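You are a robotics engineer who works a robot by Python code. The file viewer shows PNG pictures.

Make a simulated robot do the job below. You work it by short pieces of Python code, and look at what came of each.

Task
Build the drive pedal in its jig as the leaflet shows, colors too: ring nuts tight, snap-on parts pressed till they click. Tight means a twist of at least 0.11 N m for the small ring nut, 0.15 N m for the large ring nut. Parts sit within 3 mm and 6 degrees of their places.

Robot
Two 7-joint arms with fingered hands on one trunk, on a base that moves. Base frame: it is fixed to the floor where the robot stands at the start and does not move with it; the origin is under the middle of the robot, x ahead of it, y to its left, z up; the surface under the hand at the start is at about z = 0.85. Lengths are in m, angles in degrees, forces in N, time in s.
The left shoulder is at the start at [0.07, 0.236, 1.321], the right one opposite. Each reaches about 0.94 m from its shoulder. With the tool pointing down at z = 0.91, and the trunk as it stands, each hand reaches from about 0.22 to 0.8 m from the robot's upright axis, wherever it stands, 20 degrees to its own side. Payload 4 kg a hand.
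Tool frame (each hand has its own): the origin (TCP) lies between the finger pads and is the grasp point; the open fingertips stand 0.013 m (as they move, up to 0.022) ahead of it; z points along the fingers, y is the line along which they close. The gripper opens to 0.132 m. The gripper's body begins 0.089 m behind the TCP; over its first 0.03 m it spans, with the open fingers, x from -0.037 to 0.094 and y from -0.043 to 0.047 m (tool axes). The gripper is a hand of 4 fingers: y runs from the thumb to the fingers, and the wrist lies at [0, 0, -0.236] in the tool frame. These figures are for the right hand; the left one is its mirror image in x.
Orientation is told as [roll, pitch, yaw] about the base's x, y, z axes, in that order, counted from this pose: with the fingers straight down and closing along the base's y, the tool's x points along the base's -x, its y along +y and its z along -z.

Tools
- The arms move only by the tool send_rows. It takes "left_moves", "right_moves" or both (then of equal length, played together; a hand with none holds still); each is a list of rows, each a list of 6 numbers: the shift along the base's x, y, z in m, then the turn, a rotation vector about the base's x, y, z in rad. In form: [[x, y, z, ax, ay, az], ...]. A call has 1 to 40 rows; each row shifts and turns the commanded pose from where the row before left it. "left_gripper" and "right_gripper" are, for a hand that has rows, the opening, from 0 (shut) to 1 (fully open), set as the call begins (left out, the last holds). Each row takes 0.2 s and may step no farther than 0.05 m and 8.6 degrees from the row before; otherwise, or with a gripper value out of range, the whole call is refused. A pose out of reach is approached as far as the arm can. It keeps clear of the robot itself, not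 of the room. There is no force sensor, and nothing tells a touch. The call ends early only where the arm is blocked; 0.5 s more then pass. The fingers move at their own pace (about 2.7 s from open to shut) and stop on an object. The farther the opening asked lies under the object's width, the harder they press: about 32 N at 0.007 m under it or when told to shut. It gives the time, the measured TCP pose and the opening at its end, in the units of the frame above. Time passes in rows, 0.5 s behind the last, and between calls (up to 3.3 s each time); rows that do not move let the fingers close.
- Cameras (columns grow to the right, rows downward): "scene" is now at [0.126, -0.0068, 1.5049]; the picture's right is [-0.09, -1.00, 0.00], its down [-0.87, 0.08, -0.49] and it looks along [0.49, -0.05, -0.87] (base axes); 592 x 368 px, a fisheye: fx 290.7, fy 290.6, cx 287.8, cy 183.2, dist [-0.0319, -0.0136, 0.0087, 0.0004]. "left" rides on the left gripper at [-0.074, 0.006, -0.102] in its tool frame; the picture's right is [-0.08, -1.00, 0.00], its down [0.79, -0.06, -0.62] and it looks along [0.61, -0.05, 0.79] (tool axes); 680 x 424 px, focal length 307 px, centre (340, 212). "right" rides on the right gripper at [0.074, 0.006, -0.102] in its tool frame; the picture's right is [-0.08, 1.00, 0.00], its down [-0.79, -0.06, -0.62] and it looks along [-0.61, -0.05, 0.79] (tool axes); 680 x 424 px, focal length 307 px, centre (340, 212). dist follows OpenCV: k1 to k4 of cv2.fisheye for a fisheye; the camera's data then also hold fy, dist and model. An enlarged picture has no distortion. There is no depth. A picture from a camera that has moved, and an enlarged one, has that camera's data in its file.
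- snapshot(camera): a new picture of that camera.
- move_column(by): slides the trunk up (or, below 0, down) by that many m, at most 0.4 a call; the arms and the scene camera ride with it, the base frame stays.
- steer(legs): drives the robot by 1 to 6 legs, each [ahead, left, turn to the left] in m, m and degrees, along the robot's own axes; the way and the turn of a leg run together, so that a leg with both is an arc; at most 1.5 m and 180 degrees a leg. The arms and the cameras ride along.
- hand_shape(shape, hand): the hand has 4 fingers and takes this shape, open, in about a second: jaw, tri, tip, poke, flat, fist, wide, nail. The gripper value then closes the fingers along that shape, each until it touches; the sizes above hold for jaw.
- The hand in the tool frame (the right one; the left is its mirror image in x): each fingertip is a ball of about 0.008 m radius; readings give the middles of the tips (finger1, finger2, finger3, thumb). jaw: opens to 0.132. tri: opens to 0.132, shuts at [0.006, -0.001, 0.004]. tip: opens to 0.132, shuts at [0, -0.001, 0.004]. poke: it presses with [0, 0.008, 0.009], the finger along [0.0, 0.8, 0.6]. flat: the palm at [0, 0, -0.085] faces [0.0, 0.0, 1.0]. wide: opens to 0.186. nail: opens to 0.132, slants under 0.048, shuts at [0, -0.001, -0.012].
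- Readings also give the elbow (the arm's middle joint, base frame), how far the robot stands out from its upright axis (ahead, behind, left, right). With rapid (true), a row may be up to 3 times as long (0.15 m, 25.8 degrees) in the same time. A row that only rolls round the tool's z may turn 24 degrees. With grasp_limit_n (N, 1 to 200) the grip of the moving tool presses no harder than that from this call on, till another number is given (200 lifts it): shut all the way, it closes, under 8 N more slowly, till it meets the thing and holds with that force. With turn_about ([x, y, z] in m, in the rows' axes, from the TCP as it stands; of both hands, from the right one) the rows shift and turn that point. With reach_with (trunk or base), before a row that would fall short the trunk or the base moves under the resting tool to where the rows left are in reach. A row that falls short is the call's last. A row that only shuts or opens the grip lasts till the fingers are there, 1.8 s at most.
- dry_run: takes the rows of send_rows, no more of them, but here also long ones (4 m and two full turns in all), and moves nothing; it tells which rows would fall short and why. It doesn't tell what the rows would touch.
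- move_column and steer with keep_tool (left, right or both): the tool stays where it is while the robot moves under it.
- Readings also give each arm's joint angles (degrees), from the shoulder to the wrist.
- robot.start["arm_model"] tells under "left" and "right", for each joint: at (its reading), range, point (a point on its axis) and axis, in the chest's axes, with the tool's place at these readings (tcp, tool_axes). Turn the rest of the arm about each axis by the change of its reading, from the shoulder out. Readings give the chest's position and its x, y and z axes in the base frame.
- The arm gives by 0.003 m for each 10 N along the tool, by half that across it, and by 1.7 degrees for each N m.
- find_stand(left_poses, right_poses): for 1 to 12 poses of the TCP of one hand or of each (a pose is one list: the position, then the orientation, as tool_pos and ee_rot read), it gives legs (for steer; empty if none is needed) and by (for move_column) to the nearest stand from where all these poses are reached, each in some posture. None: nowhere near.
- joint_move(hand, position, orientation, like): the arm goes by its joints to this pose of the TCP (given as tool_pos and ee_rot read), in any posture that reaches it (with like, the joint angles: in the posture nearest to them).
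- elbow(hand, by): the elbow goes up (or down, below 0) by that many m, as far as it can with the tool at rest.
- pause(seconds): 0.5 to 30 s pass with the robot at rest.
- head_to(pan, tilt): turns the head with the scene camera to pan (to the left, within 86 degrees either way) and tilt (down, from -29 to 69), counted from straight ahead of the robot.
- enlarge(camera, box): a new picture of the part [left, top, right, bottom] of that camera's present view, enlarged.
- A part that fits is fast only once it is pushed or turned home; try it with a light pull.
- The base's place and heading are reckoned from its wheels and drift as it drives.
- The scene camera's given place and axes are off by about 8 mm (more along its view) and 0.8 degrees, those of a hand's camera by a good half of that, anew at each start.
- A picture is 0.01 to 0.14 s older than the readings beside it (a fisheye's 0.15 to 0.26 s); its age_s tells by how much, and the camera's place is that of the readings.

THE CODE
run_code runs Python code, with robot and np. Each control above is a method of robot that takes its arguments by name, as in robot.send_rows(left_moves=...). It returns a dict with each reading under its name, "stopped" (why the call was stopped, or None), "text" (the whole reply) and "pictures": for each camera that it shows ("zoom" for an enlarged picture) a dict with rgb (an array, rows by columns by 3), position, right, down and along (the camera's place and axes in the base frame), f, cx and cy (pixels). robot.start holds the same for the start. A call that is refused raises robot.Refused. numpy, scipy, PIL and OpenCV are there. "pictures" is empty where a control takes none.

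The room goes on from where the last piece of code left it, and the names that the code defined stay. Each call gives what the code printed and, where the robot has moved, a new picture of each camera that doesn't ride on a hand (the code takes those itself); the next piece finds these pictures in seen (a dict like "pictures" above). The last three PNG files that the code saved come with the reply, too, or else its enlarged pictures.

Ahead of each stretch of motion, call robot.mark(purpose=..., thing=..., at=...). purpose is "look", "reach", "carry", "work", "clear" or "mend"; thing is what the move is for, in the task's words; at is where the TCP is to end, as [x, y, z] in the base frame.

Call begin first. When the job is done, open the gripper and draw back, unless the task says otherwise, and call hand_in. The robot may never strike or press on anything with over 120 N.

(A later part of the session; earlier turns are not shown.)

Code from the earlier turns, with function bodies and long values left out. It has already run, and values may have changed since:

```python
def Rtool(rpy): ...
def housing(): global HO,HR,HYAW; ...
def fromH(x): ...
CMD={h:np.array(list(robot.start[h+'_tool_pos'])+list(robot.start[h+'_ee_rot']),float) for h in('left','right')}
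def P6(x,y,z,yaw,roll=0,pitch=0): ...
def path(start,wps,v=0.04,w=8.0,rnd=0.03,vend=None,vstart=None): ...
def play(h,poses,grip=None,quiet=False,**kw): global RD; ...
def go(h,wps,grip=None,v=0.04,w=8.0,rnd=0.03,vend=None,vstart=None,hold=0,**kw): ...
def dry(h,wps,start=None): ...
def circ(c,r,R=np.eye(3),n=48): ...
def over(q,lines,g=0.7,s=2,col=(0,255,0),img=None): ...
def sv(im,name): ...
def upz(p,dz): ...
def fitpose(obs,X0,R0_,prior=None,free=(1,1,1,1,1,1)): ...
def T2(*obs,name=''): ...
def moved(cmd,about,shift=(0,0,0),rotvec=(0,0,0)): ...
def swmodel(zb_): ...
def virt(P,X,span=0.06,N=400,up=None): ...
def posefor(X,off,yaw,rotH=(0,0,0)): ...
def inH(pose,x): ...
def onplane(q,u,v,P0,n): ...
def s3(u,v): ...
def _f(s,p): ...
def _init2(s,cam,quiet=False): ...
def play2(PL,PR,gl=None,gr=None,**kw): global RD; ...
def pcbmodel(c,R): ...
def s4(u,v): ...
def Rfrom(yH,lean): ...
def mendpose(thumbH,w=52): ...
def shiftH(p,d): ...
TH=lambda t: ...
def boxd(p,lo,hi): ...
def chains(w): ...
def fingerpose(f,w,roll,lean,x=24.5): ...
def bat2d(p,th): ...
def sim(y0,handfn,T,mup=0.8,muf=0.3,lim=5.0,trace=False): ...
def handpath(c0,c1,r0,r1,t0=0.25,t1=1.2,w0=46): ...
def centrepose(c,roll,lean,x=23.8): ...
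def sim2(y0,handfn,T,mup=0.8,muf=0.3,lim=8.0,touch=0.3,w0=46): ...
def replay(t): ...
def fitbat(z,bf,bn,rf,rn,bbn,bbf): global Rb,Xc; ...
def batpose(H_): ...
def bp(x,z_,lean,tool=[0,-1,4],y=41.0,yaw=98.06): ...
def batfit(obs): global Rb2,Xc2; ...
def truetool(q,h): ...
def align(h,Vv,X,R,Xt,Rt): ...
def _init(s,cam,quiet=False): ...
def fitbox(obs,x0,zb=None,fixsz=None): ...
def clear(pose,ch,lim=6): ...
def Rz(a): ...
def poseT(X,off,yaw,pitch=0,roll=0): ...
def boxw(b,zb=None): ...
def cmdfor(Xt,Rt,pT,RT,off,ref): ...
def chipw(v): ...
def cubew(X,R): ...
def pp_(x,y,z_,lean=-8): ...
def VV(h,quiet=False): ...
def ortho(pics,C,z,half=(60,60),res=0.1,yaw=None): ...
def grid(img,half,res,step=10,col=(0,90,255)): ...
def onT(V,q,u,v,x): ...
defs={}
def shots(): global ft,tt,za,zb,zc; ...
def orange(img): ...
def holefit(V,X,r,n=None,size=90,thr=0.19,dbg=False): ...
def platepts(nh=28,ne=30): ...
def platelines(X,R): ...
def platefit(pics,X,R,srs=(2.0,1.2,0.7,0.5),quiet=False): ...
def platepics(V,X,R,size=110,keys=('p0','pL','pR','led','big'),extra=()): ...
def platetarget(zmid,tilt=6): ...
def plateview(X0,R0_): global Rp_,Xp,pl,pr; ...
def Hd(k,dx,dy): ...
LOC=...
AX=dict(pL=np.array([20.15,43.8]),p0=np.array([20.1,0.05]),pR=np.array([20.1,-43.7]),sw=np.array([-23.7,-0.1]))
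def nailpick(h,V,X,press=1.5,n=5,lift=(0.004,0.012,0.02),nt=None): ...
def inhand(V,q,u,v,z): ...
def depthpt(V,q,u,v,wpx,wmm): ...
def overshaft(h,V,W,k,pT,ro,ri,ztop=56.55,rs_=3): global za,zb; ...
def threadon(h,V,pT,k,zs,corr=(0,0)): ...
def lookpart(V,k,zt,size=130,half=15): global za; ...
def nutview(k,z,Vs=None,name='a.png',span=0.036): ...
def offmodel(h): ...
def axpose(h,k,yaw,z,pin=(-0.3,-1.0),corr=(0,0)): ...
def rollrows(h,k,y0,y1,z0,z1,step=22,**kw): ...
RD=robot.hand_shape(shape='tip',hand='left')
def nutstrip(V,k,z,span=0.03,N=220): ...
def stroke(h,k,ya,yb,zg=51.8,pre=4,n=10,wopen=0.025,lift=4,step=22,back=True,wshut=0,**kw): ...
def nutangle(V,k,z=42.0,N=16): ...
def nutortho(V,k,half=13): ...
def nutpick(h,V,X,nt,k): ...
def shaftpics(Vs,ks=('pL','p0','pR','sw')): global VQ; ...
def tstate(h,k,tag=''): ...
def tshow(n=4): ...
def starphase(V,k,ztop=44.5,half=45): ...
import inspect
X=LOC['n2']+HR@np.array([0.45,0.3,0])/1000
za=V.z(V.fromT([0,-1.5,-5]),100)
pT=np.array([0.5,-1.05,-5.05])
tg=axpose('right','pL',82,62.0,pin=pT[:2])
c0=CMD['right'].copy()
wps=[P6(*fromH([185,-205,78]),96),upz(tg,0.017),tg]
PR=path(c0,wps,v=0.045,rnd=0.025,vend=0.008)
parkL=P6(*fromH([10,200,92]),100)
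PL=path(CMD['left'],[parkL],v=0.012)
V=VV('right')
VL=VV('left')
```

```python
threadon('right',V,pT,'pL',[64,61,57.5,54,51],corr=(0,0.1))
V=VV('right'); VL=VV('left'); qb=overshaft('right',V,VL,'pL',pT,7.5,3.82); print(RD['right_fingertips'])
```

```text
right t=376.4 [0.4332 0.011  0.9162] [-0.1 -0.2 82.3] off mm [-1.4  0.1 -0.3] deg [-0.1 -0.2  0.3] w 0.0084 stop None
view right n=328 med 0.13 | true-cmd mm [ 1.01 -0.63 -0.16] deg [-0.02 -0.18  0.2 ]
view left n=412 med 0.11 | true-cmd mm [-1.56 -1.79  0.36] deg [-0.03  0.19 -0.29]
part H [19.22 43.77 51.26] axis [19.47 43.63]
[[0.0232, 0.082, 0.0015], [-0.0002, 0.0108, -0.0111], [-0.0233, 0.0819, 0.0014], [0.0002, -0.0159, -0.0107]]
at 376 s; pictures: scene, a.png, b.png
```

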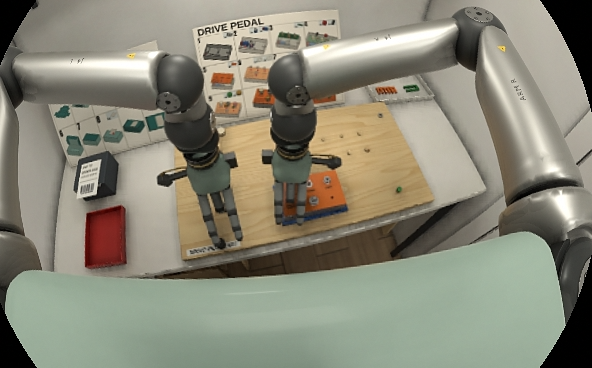

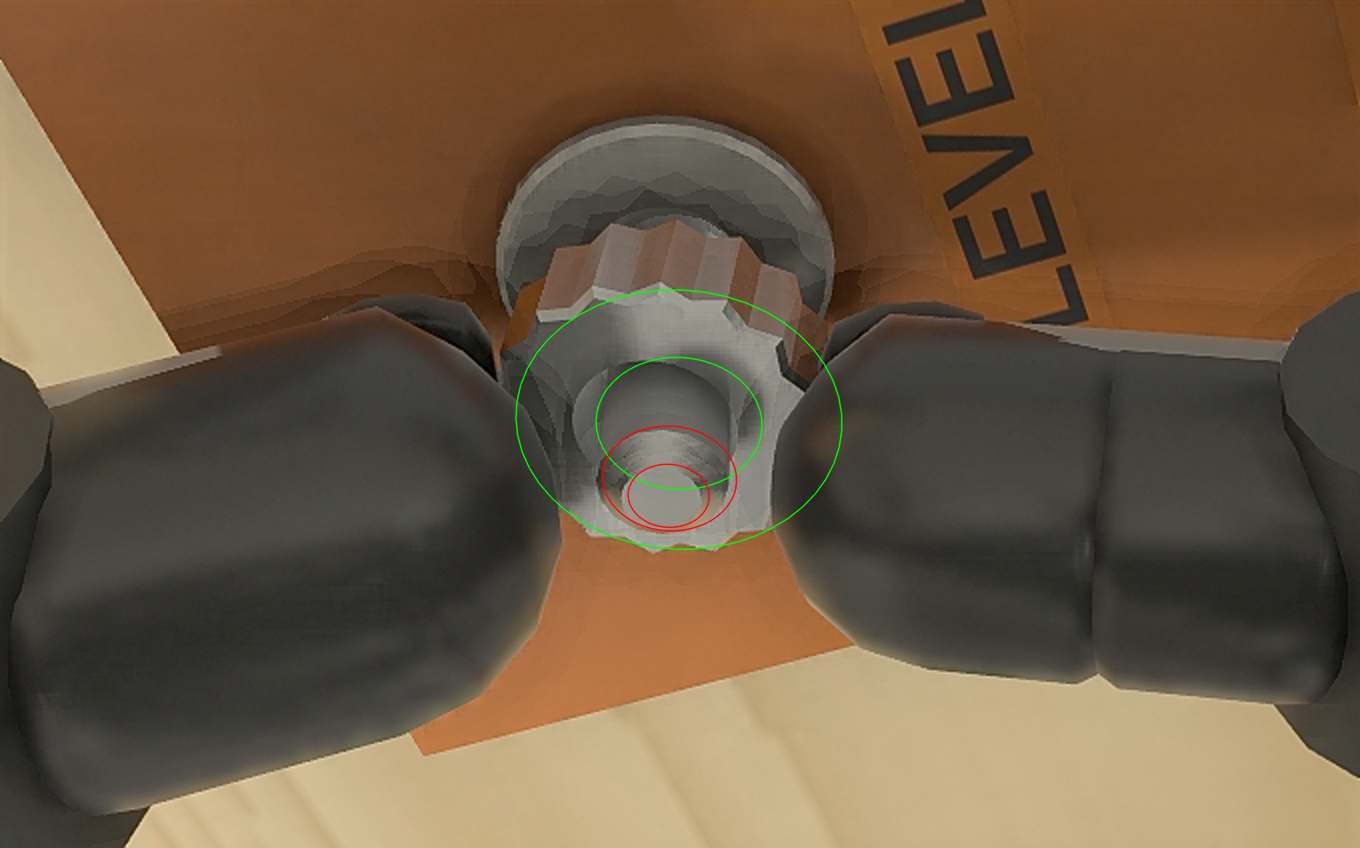

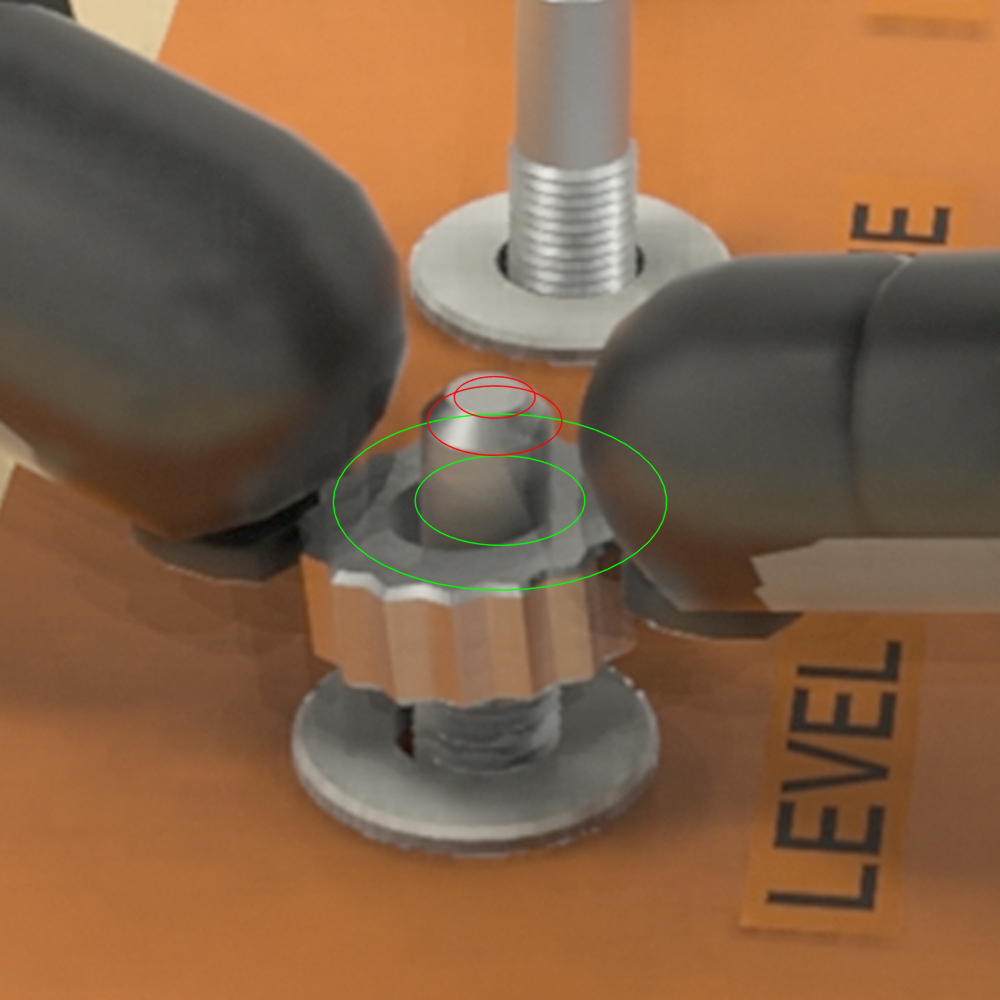

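```python
c0=CMD['right'].copy()
robot.mark(purpose='clear',thing='small ring nut',at=[float(x) for x in upz(c0,0.03)[:3]])
play('right',[c0,c0,c0,upz(c0,0.005),upz(c0,0.015)],grip=0.019)
VL=VV('left'); sv(np.hstack([nutstrip(VL,'pL',44),nutstrip(VL,'pR',44)]),'c.png')
```

```text
right t=378.7 [0.4334 0.011  0.9306] [-0.1 -0.2 82.3] off mm [-1.2  0.1 -0.9] deg [-0.1 -0.2  0.3] w 0.0193 stop None
view left n=453 med 0.10 | true-cmd mm [-1.75 -1.68  0.54] deg [-0.04  0.19 -0.28]
at 379 s; pictures: scene, c.png
```

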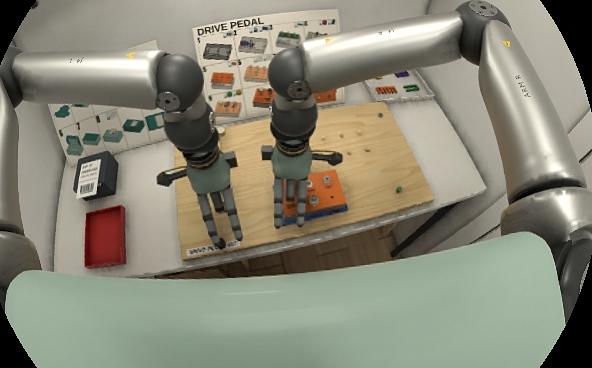

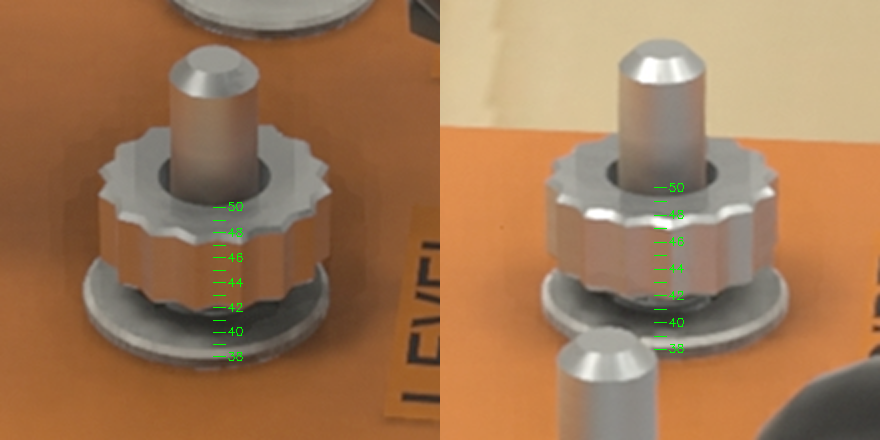

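```python
c0=CMD['right'].copy()
R_=Rtool([0,0,120]); hov=P6(*(LOC['n3']+[0.001,0.0003,0.020]-R_@np.array([-0.2,-1.8,0])/1000),120)
robot.mark(purpose='reach',thing='small ring nut',at=[float(x) for x in LOC['n3']])
wps=[upz(c0,0.018),P6(*fromH([150,-170,80]),108),upz(hov,0.03),hov]
dry('right',wps)
go('right',wps,v=0.045,rnd=0.025,vend=0.01)
V=VV('right'); zq=nutortho(V,'n3'); print(RD['right_fingertips']); sv(over(V.z(LOC['n3'],150),[],0.7,1),'a.png')
```

```text
every row is in reach
right fingertips at the last pose, as now bent (base frame): [[0.602, -0.359, 0.898], [0.661, -0.299, 0.901], [0.575, -0.322, 0.902], [0.693, -0.28, 0.903]]
right t=382.2 [ 0.6754 -0.2916  0.8892] [  0.    0.1 120.3] off mm [-1.1 -1.1 -1. ] deg [0.  0.1 0.3] w 0.0195 stop None
view right n=377 med 0.10 | true-cmd mm [-1.41 -0.51 -0.62] deg [0.01 0.21 0.21]
camera from part [ 15.9507 -71.3156 120.3743] part in tool [-0.2386 -2.2665 19.3753]
[[0.0226, 0.1025, -0.0123], [0.0001, 0.0171, -0.0109], [-0.0234, 0.1035, -0.0115], [0.0004, -0.0189, -0.0131]]
at 382 s; pictures: scene, b.png, a.png
```

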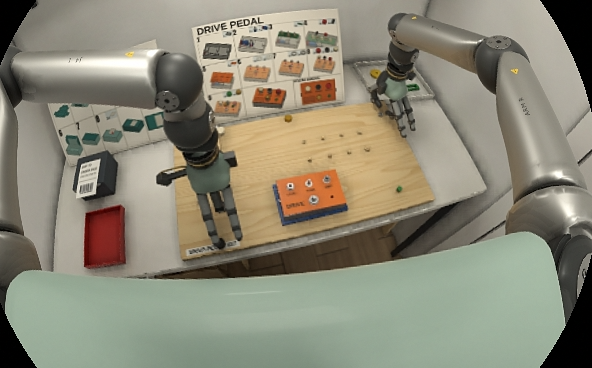

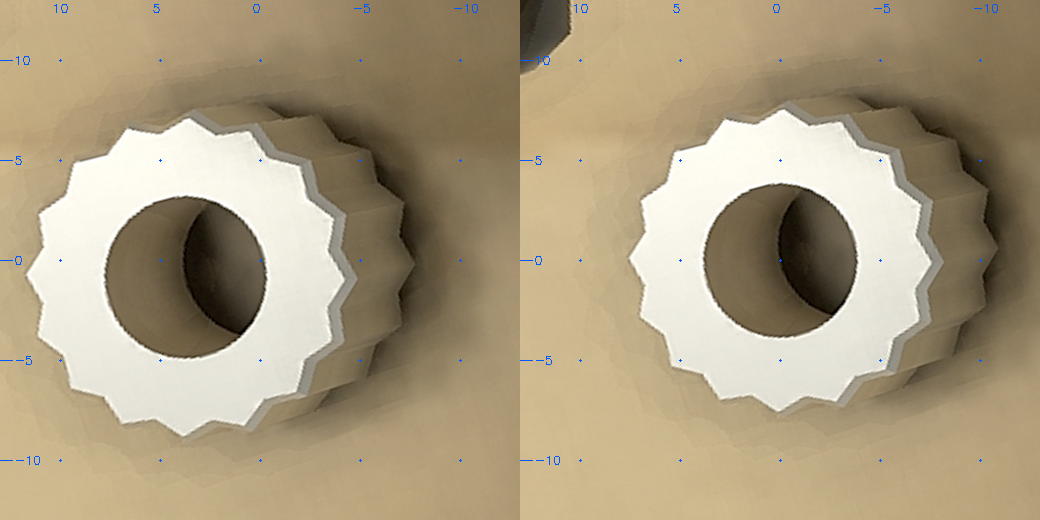

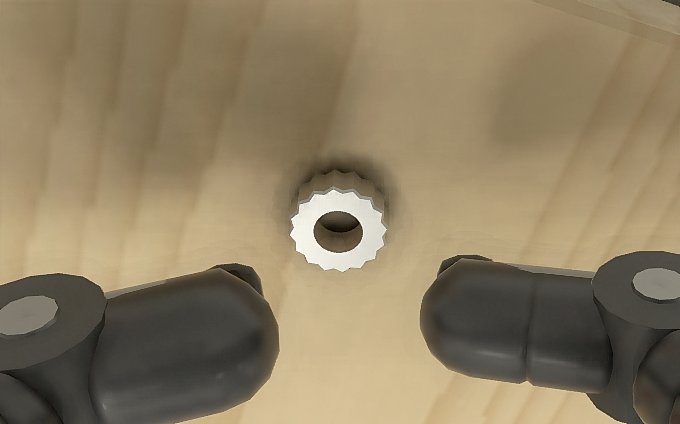

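```python
nutpick('right',V,LOC['n3'],[-0.2,-1.8,0.3],'p0')
V=VV('right'); za=V.z(V.fromT([0,-1.5,-5]),100); sv(over(za,[circ(V.fromT([0.3,-1.3,-5.1]),0.00382),circ(V.fromT([0.3,-1.3,-5.1]),0.0075)],0.7),'a.png')
```

```text
right t=383.3 [ 0.676  -0.2909  0.8704] [  0.    0.1 120.3] off mm [-0.9 -0.6 -0.7] deg [0.  0.1 0.3] w 0.0195 stop None
right t=384.6 [ 0.6757 -0.2913  0.8704] [  0.    0.1 120.3] off mm [-1.2 -1.  -0.7] deg [0.  0.1 0.3] w 0.0096 stop None
  tips [-0.0004, 0.0117, -0.0108] [0.0002, -0.0144, -0.0133]
right t=385.7 [ 0.6754 -0.2902  0.8918] [  0.    0.1 120.3] off mm [-1.5  0.1 -0.3] deg [0.  0.1 0.3] w 0.0096 stop None
[[0.0233, 0.0822, 0.0016], [-0.0004, 0.0117, -0.0108], [-0.0234, 0.0851, 0.0], [0.0002, -0.0144, -0.0133]]
view right n=348 med 0.11 | true-cmd mm [-2.01  0.16 -0.24] deg [-0.03  0.21  0.2 ]
at 386 s; pictures: scene, a.png
```

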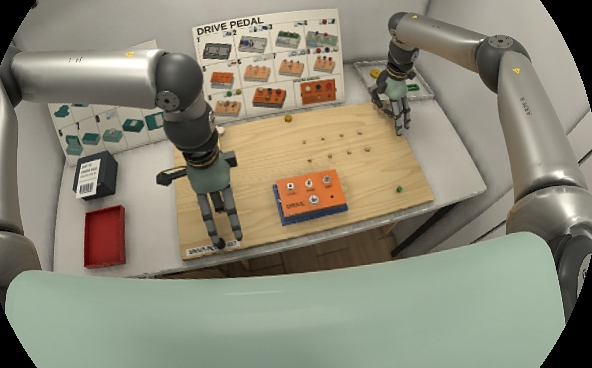

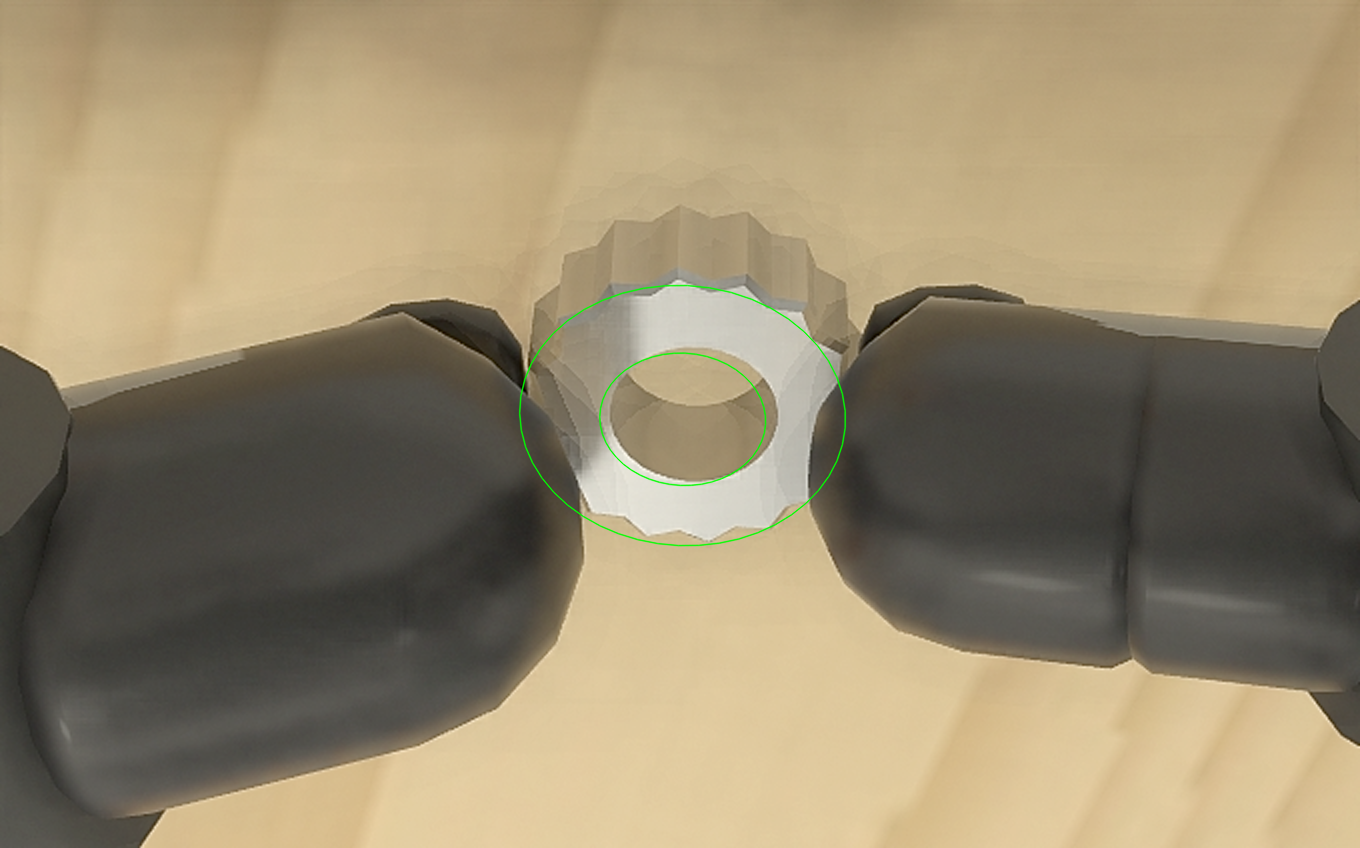

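```python
pT=inhand(V,za,694,414.5,-5.3); print(pT,depthpt(V,za,694,414.5,167,7.65))
tg=axpose('right','p0',140,62.0,pin=pT[:2],corr=(0,0.2))
robot.mark(purpose='carry',thing='small ring nut',at=[float(x) for x in axpose('right','p0',140,48,pin=pT[:2])[:3]])
wps=[P6(*fromH([180,-235,78]),124),upz(tg,0.015),tg]
dry('right',wps)
go('right',wps,v=0.045,rnd=0.025,vend=0.008)
V=VV('right'); VL=VV('left'); qb=overshaft('right',V,VL,'p0',pT,7.5,3.82); print(RD['right_fingertips'])
```

```text
[ 0.7586 -0.7247 -5.3   ] [ 0.8992 -0.7039 -5.4877]
every row is in reach
right fingertips at the last pose, as now bent (base frame): [[0.405, -0.111, 0.93], [0.432, -0.043, 0.943], [0.367, -0.085, 0.932], [0.45, -0.022, 0.945]]
right t=389.0 [ 0.4418 -0.0344  0.9323] [ -0.2  -0.2 140.1] off mm [ 0.7 -0.9  0.1] deg [-0.2 -0.2  0.1] w 0.0095 stop None
view right n=295 med 0.08 | true-cmd mm [ 0.54 -0.65 -0.04] deg [-0.22 -0.2   0.1 ]
view left n=416 med 0.12 | true-cmd mm [-1.58 -2.01  0.37] deg [-0.04  0.18 -0.28]
part H [19.1  -0.41 67.26] axis [19.42 -0.12]
[[0.0233, 0.0822, 0.0016], [-0.0004, 0.0117, -0.0108], [-0.023, 0.083, 0.0022], [0.0002, -0.0144, -0.0133]]
at 389 s; pictures: scene, a.png, b.png
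```

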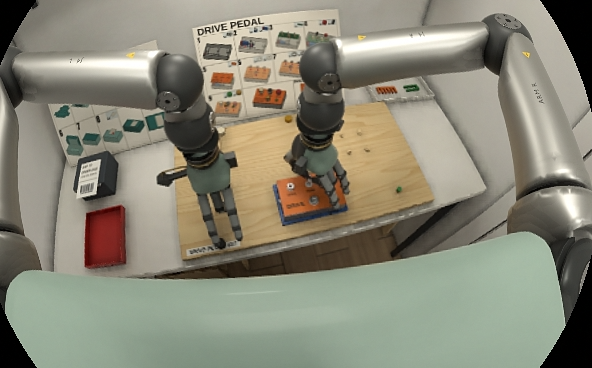

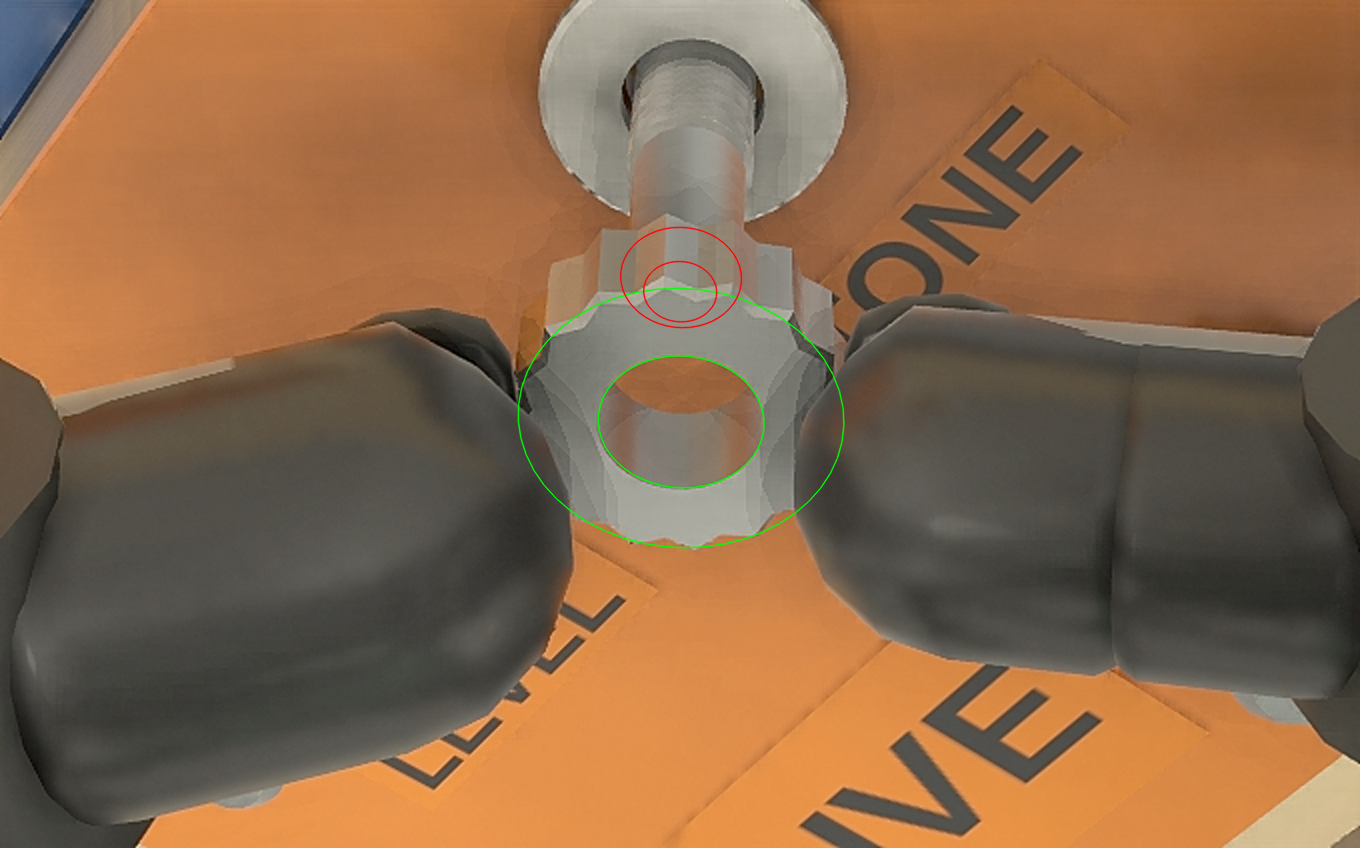

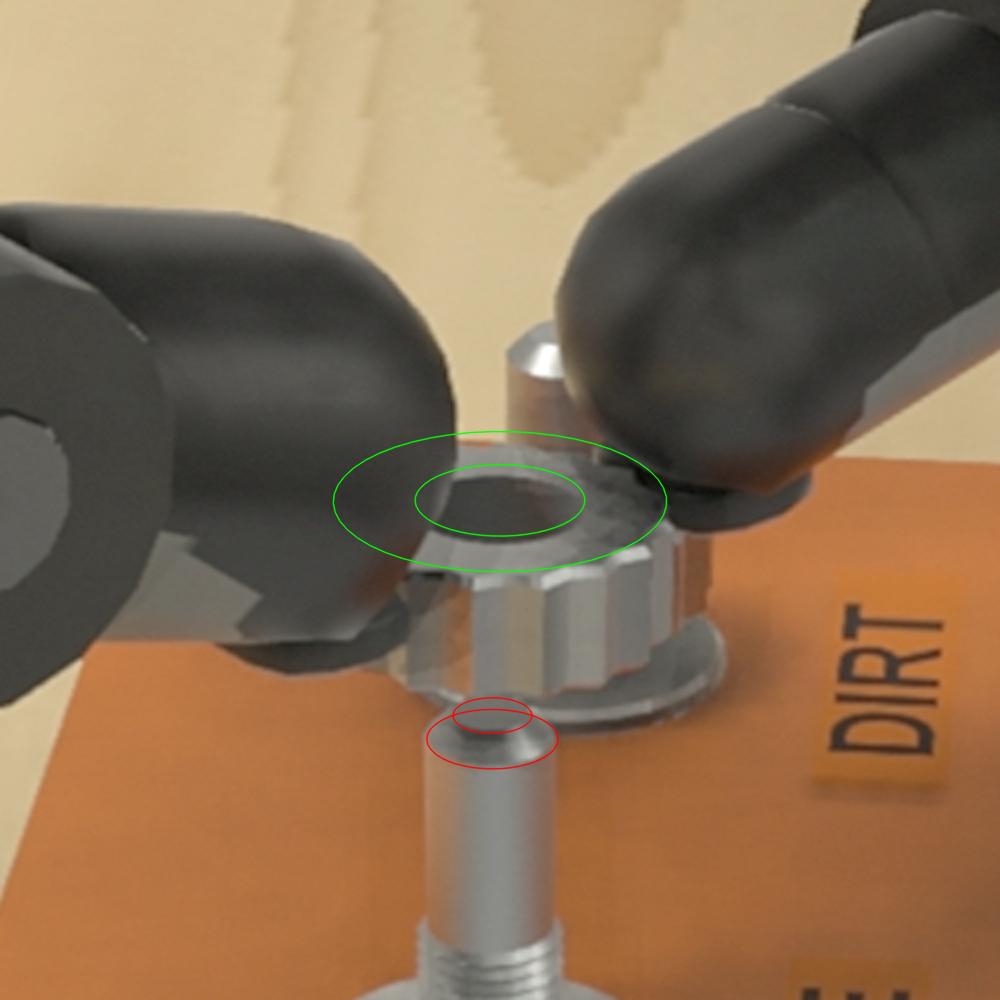

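```python
threadon('right',V,pT,'p0',[64,61,58,55,53],corr=(-0.1,-0.2))
V=VV('right'); VL=VV('left'); qb=overshaft('right',V,VL,'p0',pT,7.5,3.82); print(RD['right_fingertips'])
```

```text
right t=390.4 [ 0.4411 -0.0333  0.9176] [ -0.2  -0.2 140.1] off mm [-0.2  0.1 -0.3] deg [-0.2 -0.2  0.1] w 0.0095 stop None
view right n=278 med 0.07 | true-cmd mm [ 0.79 -0.49 -0.17] deg [-0.22 -0.2   0.13]
view left n=444 med 0.11 | true-cmd mm [-1.57 -2.02  0.35] deg [-0.05  0.18 -0.28]
part H [19.58 -0.19 52.87] axis [19.42 -0.12]
[[0.0233, 0.0822, 0.0016], [-0.0004, 0.0117, -0.0108], [-0.023, 0.083, 0.0022], [0.0002, -0.0144, -0.0133]]
at 390 s; pictures: scene, a.png, b.png
```

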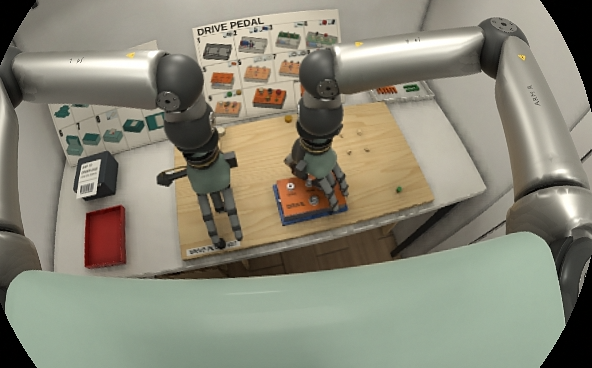

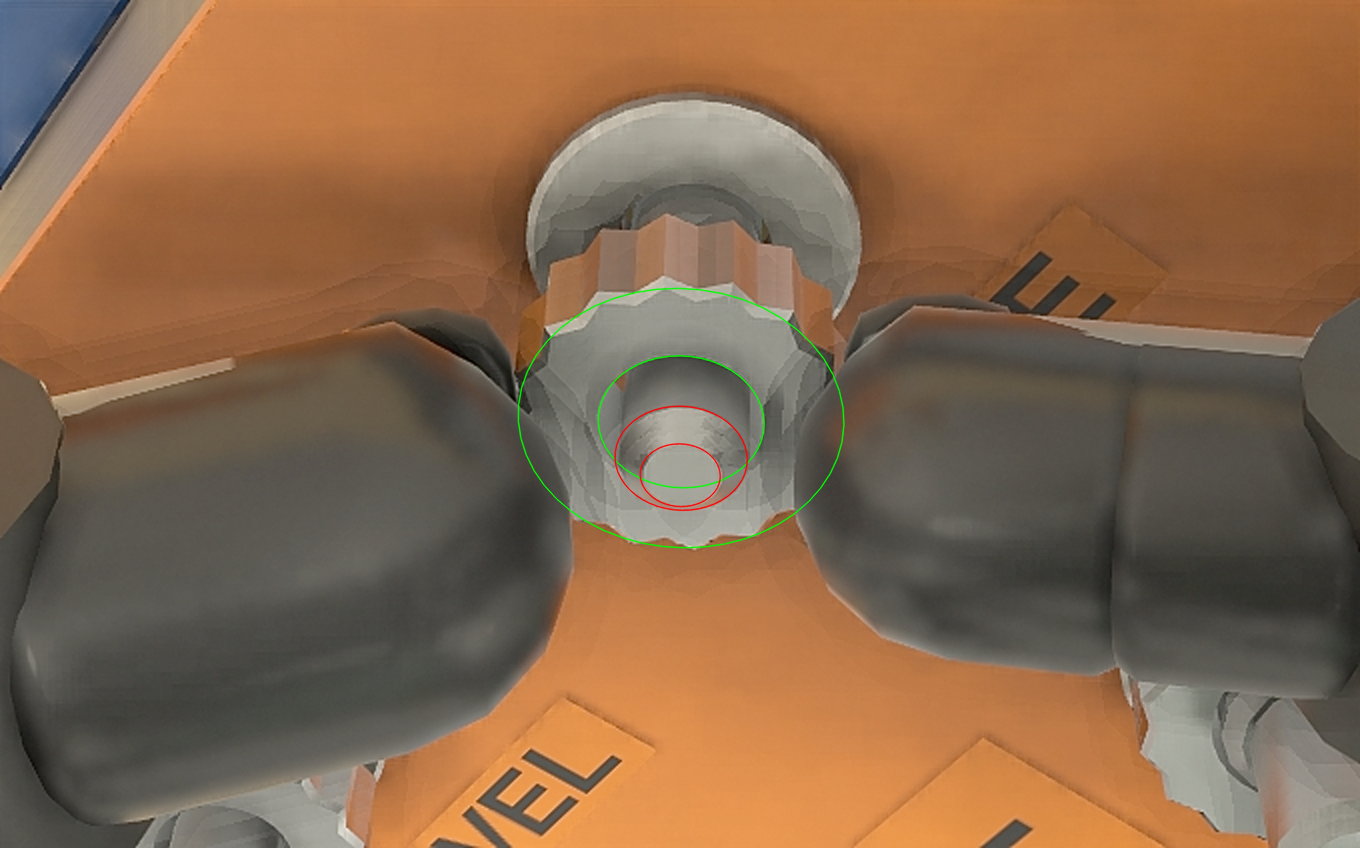

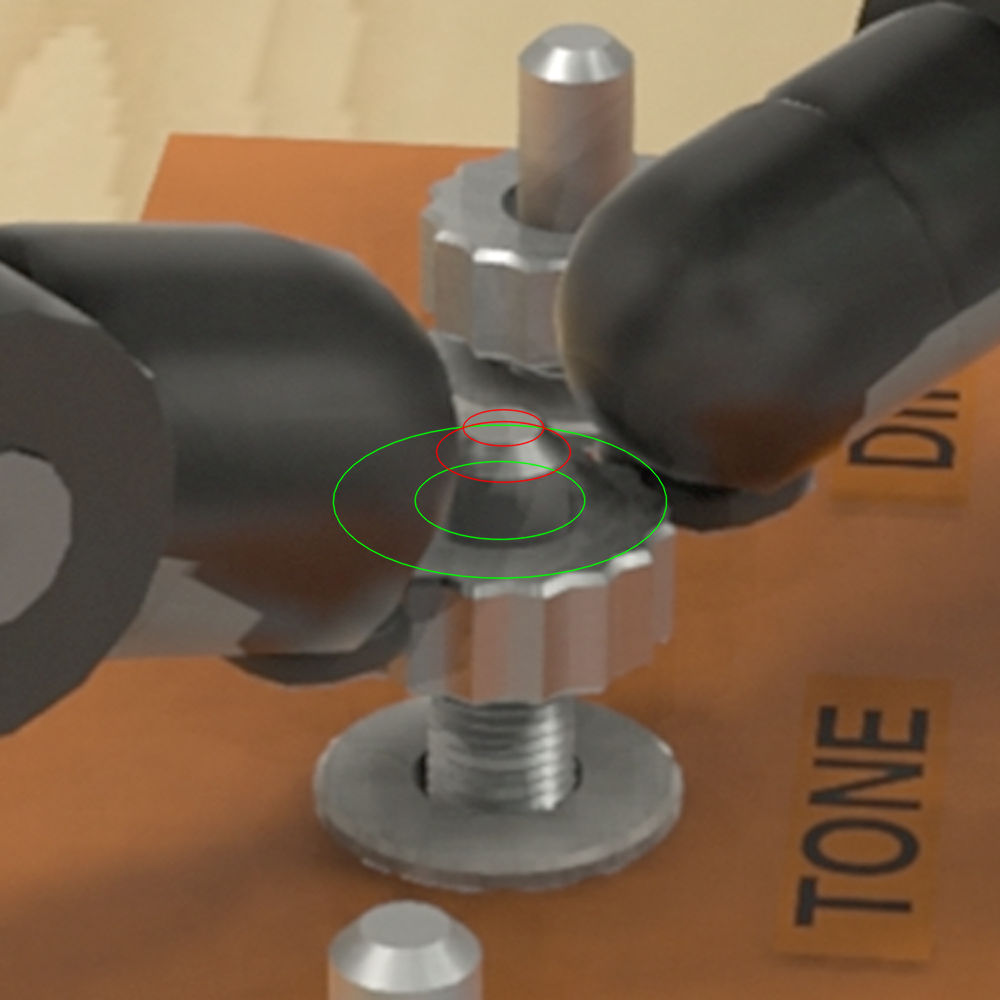

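```python
c0=CMD['right'].copy()
obsR=P6(*fromH([124,-190,90]),138)
robot.mark(purpose='clear',thing='small ring nut',at=[float(x) for x in obsR[:3]])
play('right',[c0,c0,c0,upz(c0,0.005),upz(c0,0.015)],grip=0.019)
VL=VV('left'); sv(np.hstack([nutstrip(VL,'pL',44),nutstrip(VL,'p0',44)]),'c.png')
```

```text
right t=392.7 [ 0.44   -0.0336  0.9326] [ -0.3  -0.2 140.1] off mm [-1.3 -0.2 -0.3] deg [-0.3 -0.2  0.1] w 0.0188 stop None
view left n=455 med 0.11 | true-cmd mm [-1.73 -2.02  0.41] deg [-0.05  0.18 -0.28]
at 393 s; pictures: scene, c.png
```

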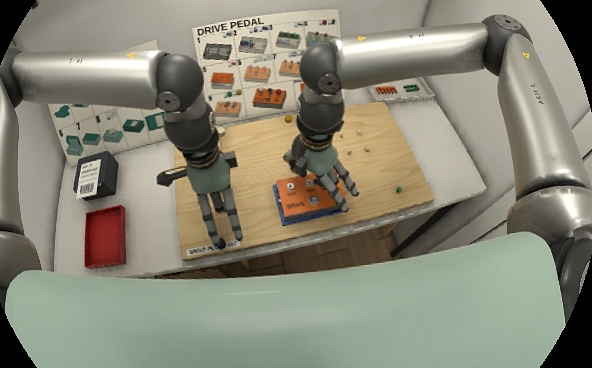

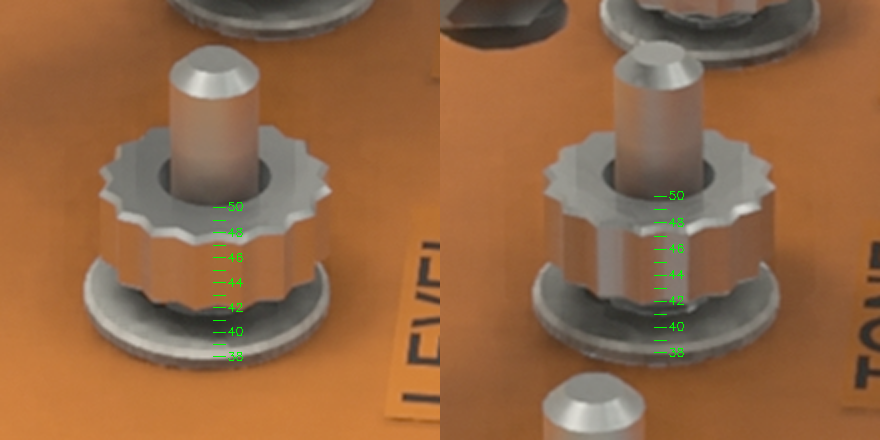

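```python
c0=CMD['right'].copy()
tgL=axpose('left','pL',160,56)
robot.mark(purpose='reach',thing='small ring nut',at=[float(x) for x in axpose('left','pL',160,52.4)[:3]])
PR=path(c0,[upz(c0,0.018),obsR],v=0.04,rnd=0.02)
wl=[upz(tgL,0.028),tgL]; dry('left',wl)
PL=[CMD['left'].copy()]*2+path(CMD['left'],wl,v=0.035,rnd=0.02,vend=0.006)
play2(PL,PR,gl=0.021)
VL=VV('left'); VR=VV('right'); print('axis in tool',VL.toT(fromH([*AX['pL'],47.8])),RD['left_fingertips'])
sv(over(VL.z(fromH([*AX['pL'],47.8]),110),[],0.7),'a.png'); sv(np.hstack([nutstrip(VR,k,44) for k in('pL','p0','pR')]),'c.png')
```

```text
left hand would fall short: row 1, 2 (row 1: the arm would meet the other arm; short by 0.038 m and 15.0 degrees; the last pose is in reach with the trunk moved by -0.4 m; with reach_with the robot looks for a place from which the rows are in reach)
left fingertips at the last pose, as now bent (base frame): [[0.377, -0.079, 0.939], [0.427, -0.009, 0.921], [0.42, -0.094, 0.938], [0.442, 0.031, 0.922]]
left t=396.3 [0.4336 0.0089 0.9263] [  0.1  -0.2 159.5] off mm [-3.8 -0.5  0.1] deg [ 0.1 -0.2 -0.5] w 0.0211 stop None
right t=396.3 [ 0.5714 -0.2071  0.9576] [  0.1  -0.1 138.4] off mm [-1.7  0.  -2.6] deg [ 0.1 -0.1  0.4] w 0.0188 stop None
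view left n=317 med 0.14 | true-cmd mm [-1.06 -1.81  0.69] deg [ 0.11 -0.07 -0.51]
view right n=847 med 0.08 | true-cmd mm [-1.04  0.86 -1.44] deg [ 0.03 -0.12  0.29]
axis in tool [-0.1966 -1.9936  8.8858] [[-0.0231, 0.101, -0.0104], [0.0002, 0.0187, 0.0049], [0.0233, 0.1025, -0.0136], [0.0002, -0.0198, 0.0041]]
at 396 s; pictures: scene, a.png, c.png
```

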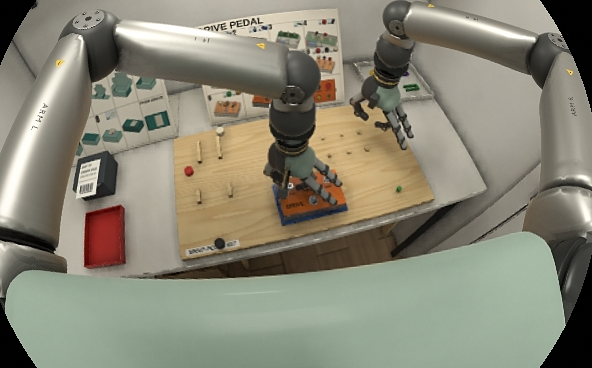

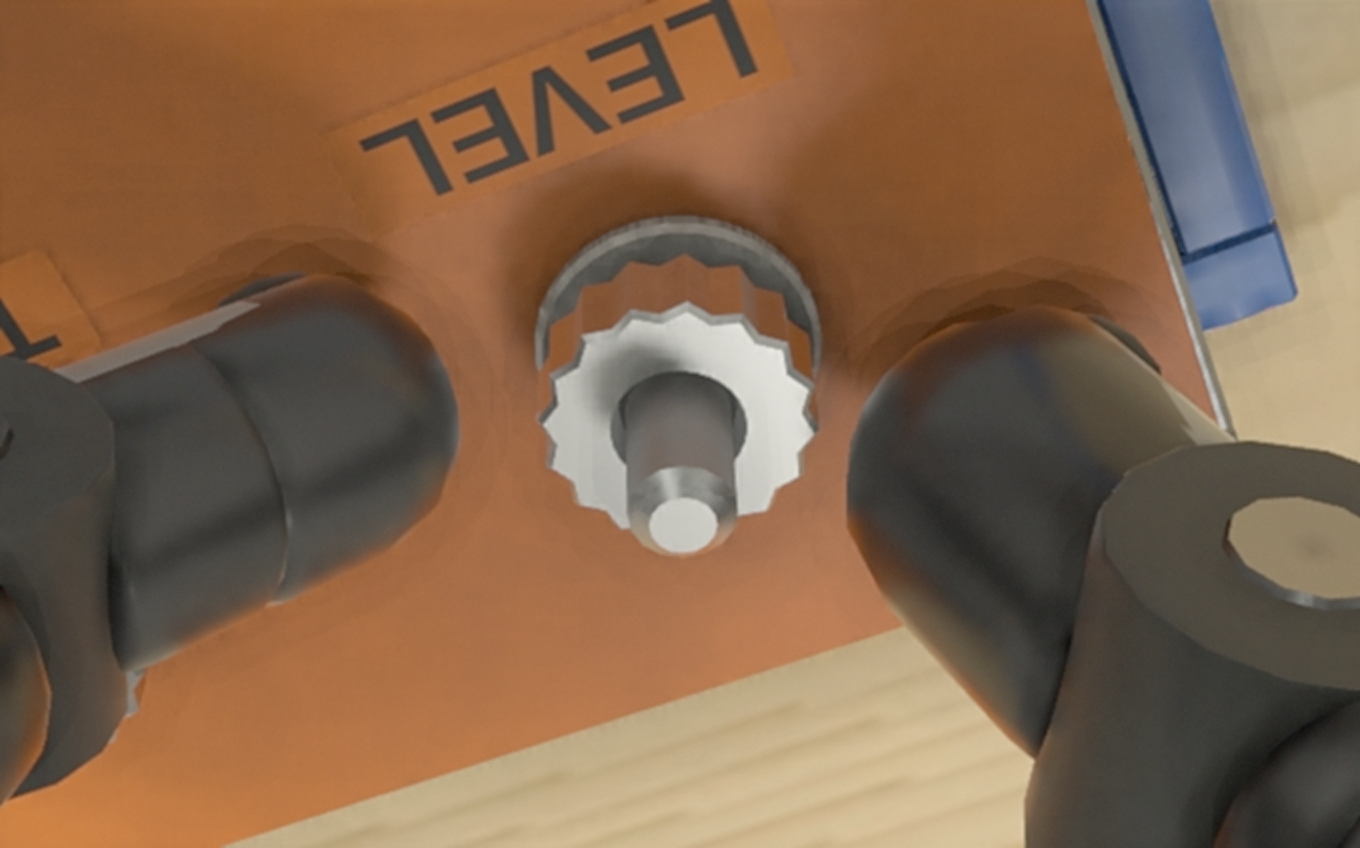

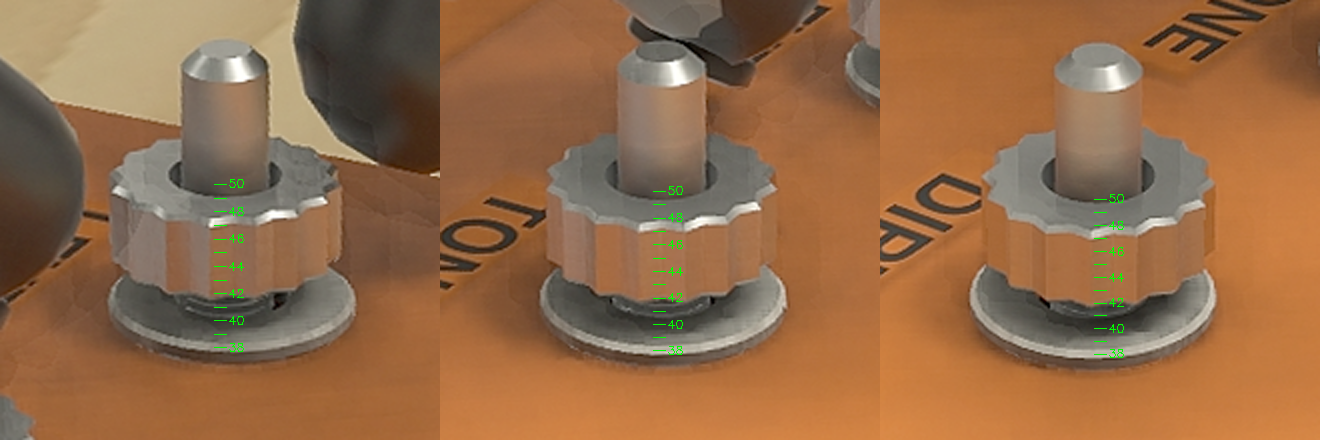

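```python
robot.mark(purpose='work',thing='small ring nut',at=[float(x) for x in axpose('left','pL',160,52.4)[:3]])
play('left',[axpose('left','pL',160,53.5,corr=(0,0.4)),axpose('left','pL',160,52.0,corr=(0,0.4))],quiet=True)
NS=[nutstrip(VR,'pL',44)]
stroke('left','pL',160,-85,zg=52.0,pre=0,n=8,back=False,corr=(0,0.4))
VL=VV('left'); VR=VV('right'); print('axis in tool',VL.toT(fromH([*AX['pL'],47.8])))
NS.append(nutstrip(VR,'pL',44)); sv(over(VL.z(fromH([*AX['pL'],47.8]),110),[],0.7,1),'a.png'); sv(np.hstack(NS[-3:]),'c.png')
```

```text
left t=400.9 [0.4357 0.0101 0.9232] [ -0.2   0.1 -85.6] off mm [-3.3  0.1  1. ] deg [-0.2  0.1 -0.6] w 0.0119 stop None
   tips [[-0.0235, 0.0782, 0.004], [-0.0004, 0.0119, 0.0044], [0.0225, 0.0789, 0.0032], [-0.0007, -0.0141, 0.0028]]
view left n=214 med 0.10 | true-cmd mm [-2.36  0.26  0.95] deg [-0.2   0.32 -0.42]
view right n=679 med 0.08 | true-cmd mm [-0.89  0.5  -0.76] deg [ 0.01 -0.13  0.26]
axis in tool [-0.7733  0.164   5.1499]
at 401 s; pictures: scene, a.png, c.png
```

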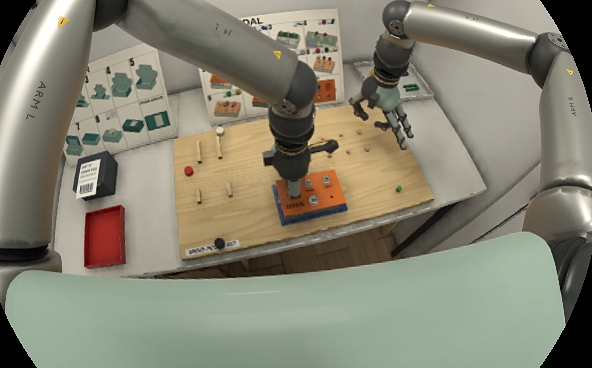

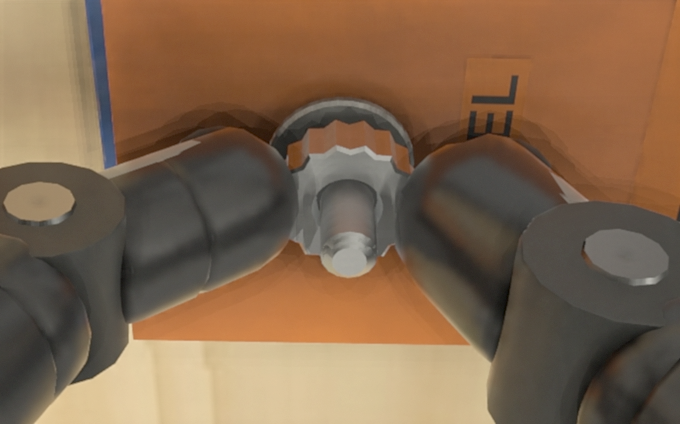

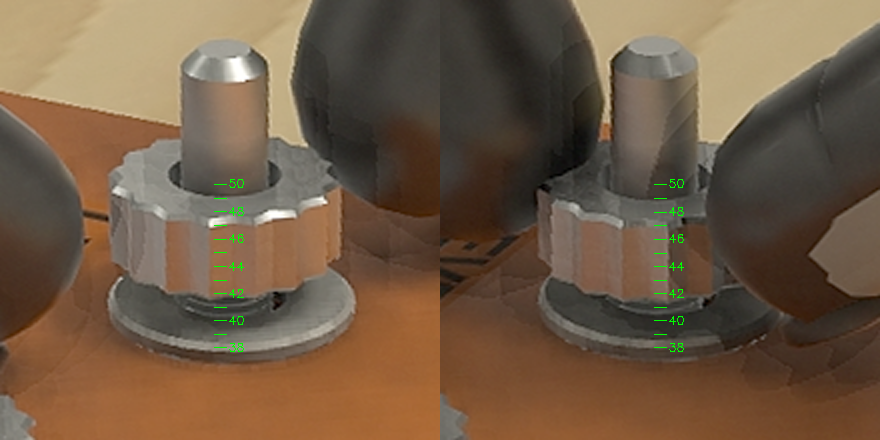

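```python
def runs(k,ya,yb,m,zg=52.0,pre=0,n=8,corr=(0,0),lift=2.5,wshut=0,first=False):
    global VL,VR
    for i in range(m):
        stroke('left',k,ya,yb,zg=zg,pre=pre,n=n,wopen=0.021,lift=lift,back=not(first and i==0),corr=corr,wshut=wshut)
        if RD['stopped']: break
        VL=VV('left'); VR=VV('right',True); print('axis in tool',VL.toT(fromH([*AX[k],47.8]))); NS.append(nutstrip(VR,k,44))
    sv(over(VL.z(fromH([*AX[k],46]),110),[],0.7,1),'a.png'); sv(np.hstack(NS[-3:]),'c.png')
runs('pL',160,-85,2,corr=(0.2,0.2))
```

```text
left t=407.8 [0.4355 0.0117 0.9234] [ -0.3  -0.2 -85.7] off mm [-3.8  1.9  1.2] deg [-0.3 -0.2 -0.7] w 0.012 stop None
   tips [[-0.0228, 0.0908, -0.0023], [0.0, 0.0133, 0.0037], [0.0232, 0.0892, -0.0036], [0.0003, -0.0136, 0.0031]]
view left n=171 med 0.11 | true-cmd mm [-2.89  0.36  2.09] deg [-0.23  0.13 -0.67]
axis in tool [-0.7107  0.4833  6.2817]
left t=414.8 [0.4358 0.0089 0.9249] [  0.2  -0.1 -85.6] off mm [-3.5 -0.9  2.7] deg [ 0.2 -0.1 -0.6] w 0.0123 stop None
   tips [[-0.0227, 0.0887, -0.0027], [0.0001, 0.0101, 0.0035], [0.0238, 0.0886, -0.0022], [-0.0011, -0.0123, 0.0021]]
view left n=157 med 0.08 | true-cmd mm [-1.94 -0.96  2.79] deg [ 0.24  0.09 -0.17]
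axis in tool [ 0.6871 -0.4101  6.9922]
at 415 s; pictures: scene, a.png, c.png
```

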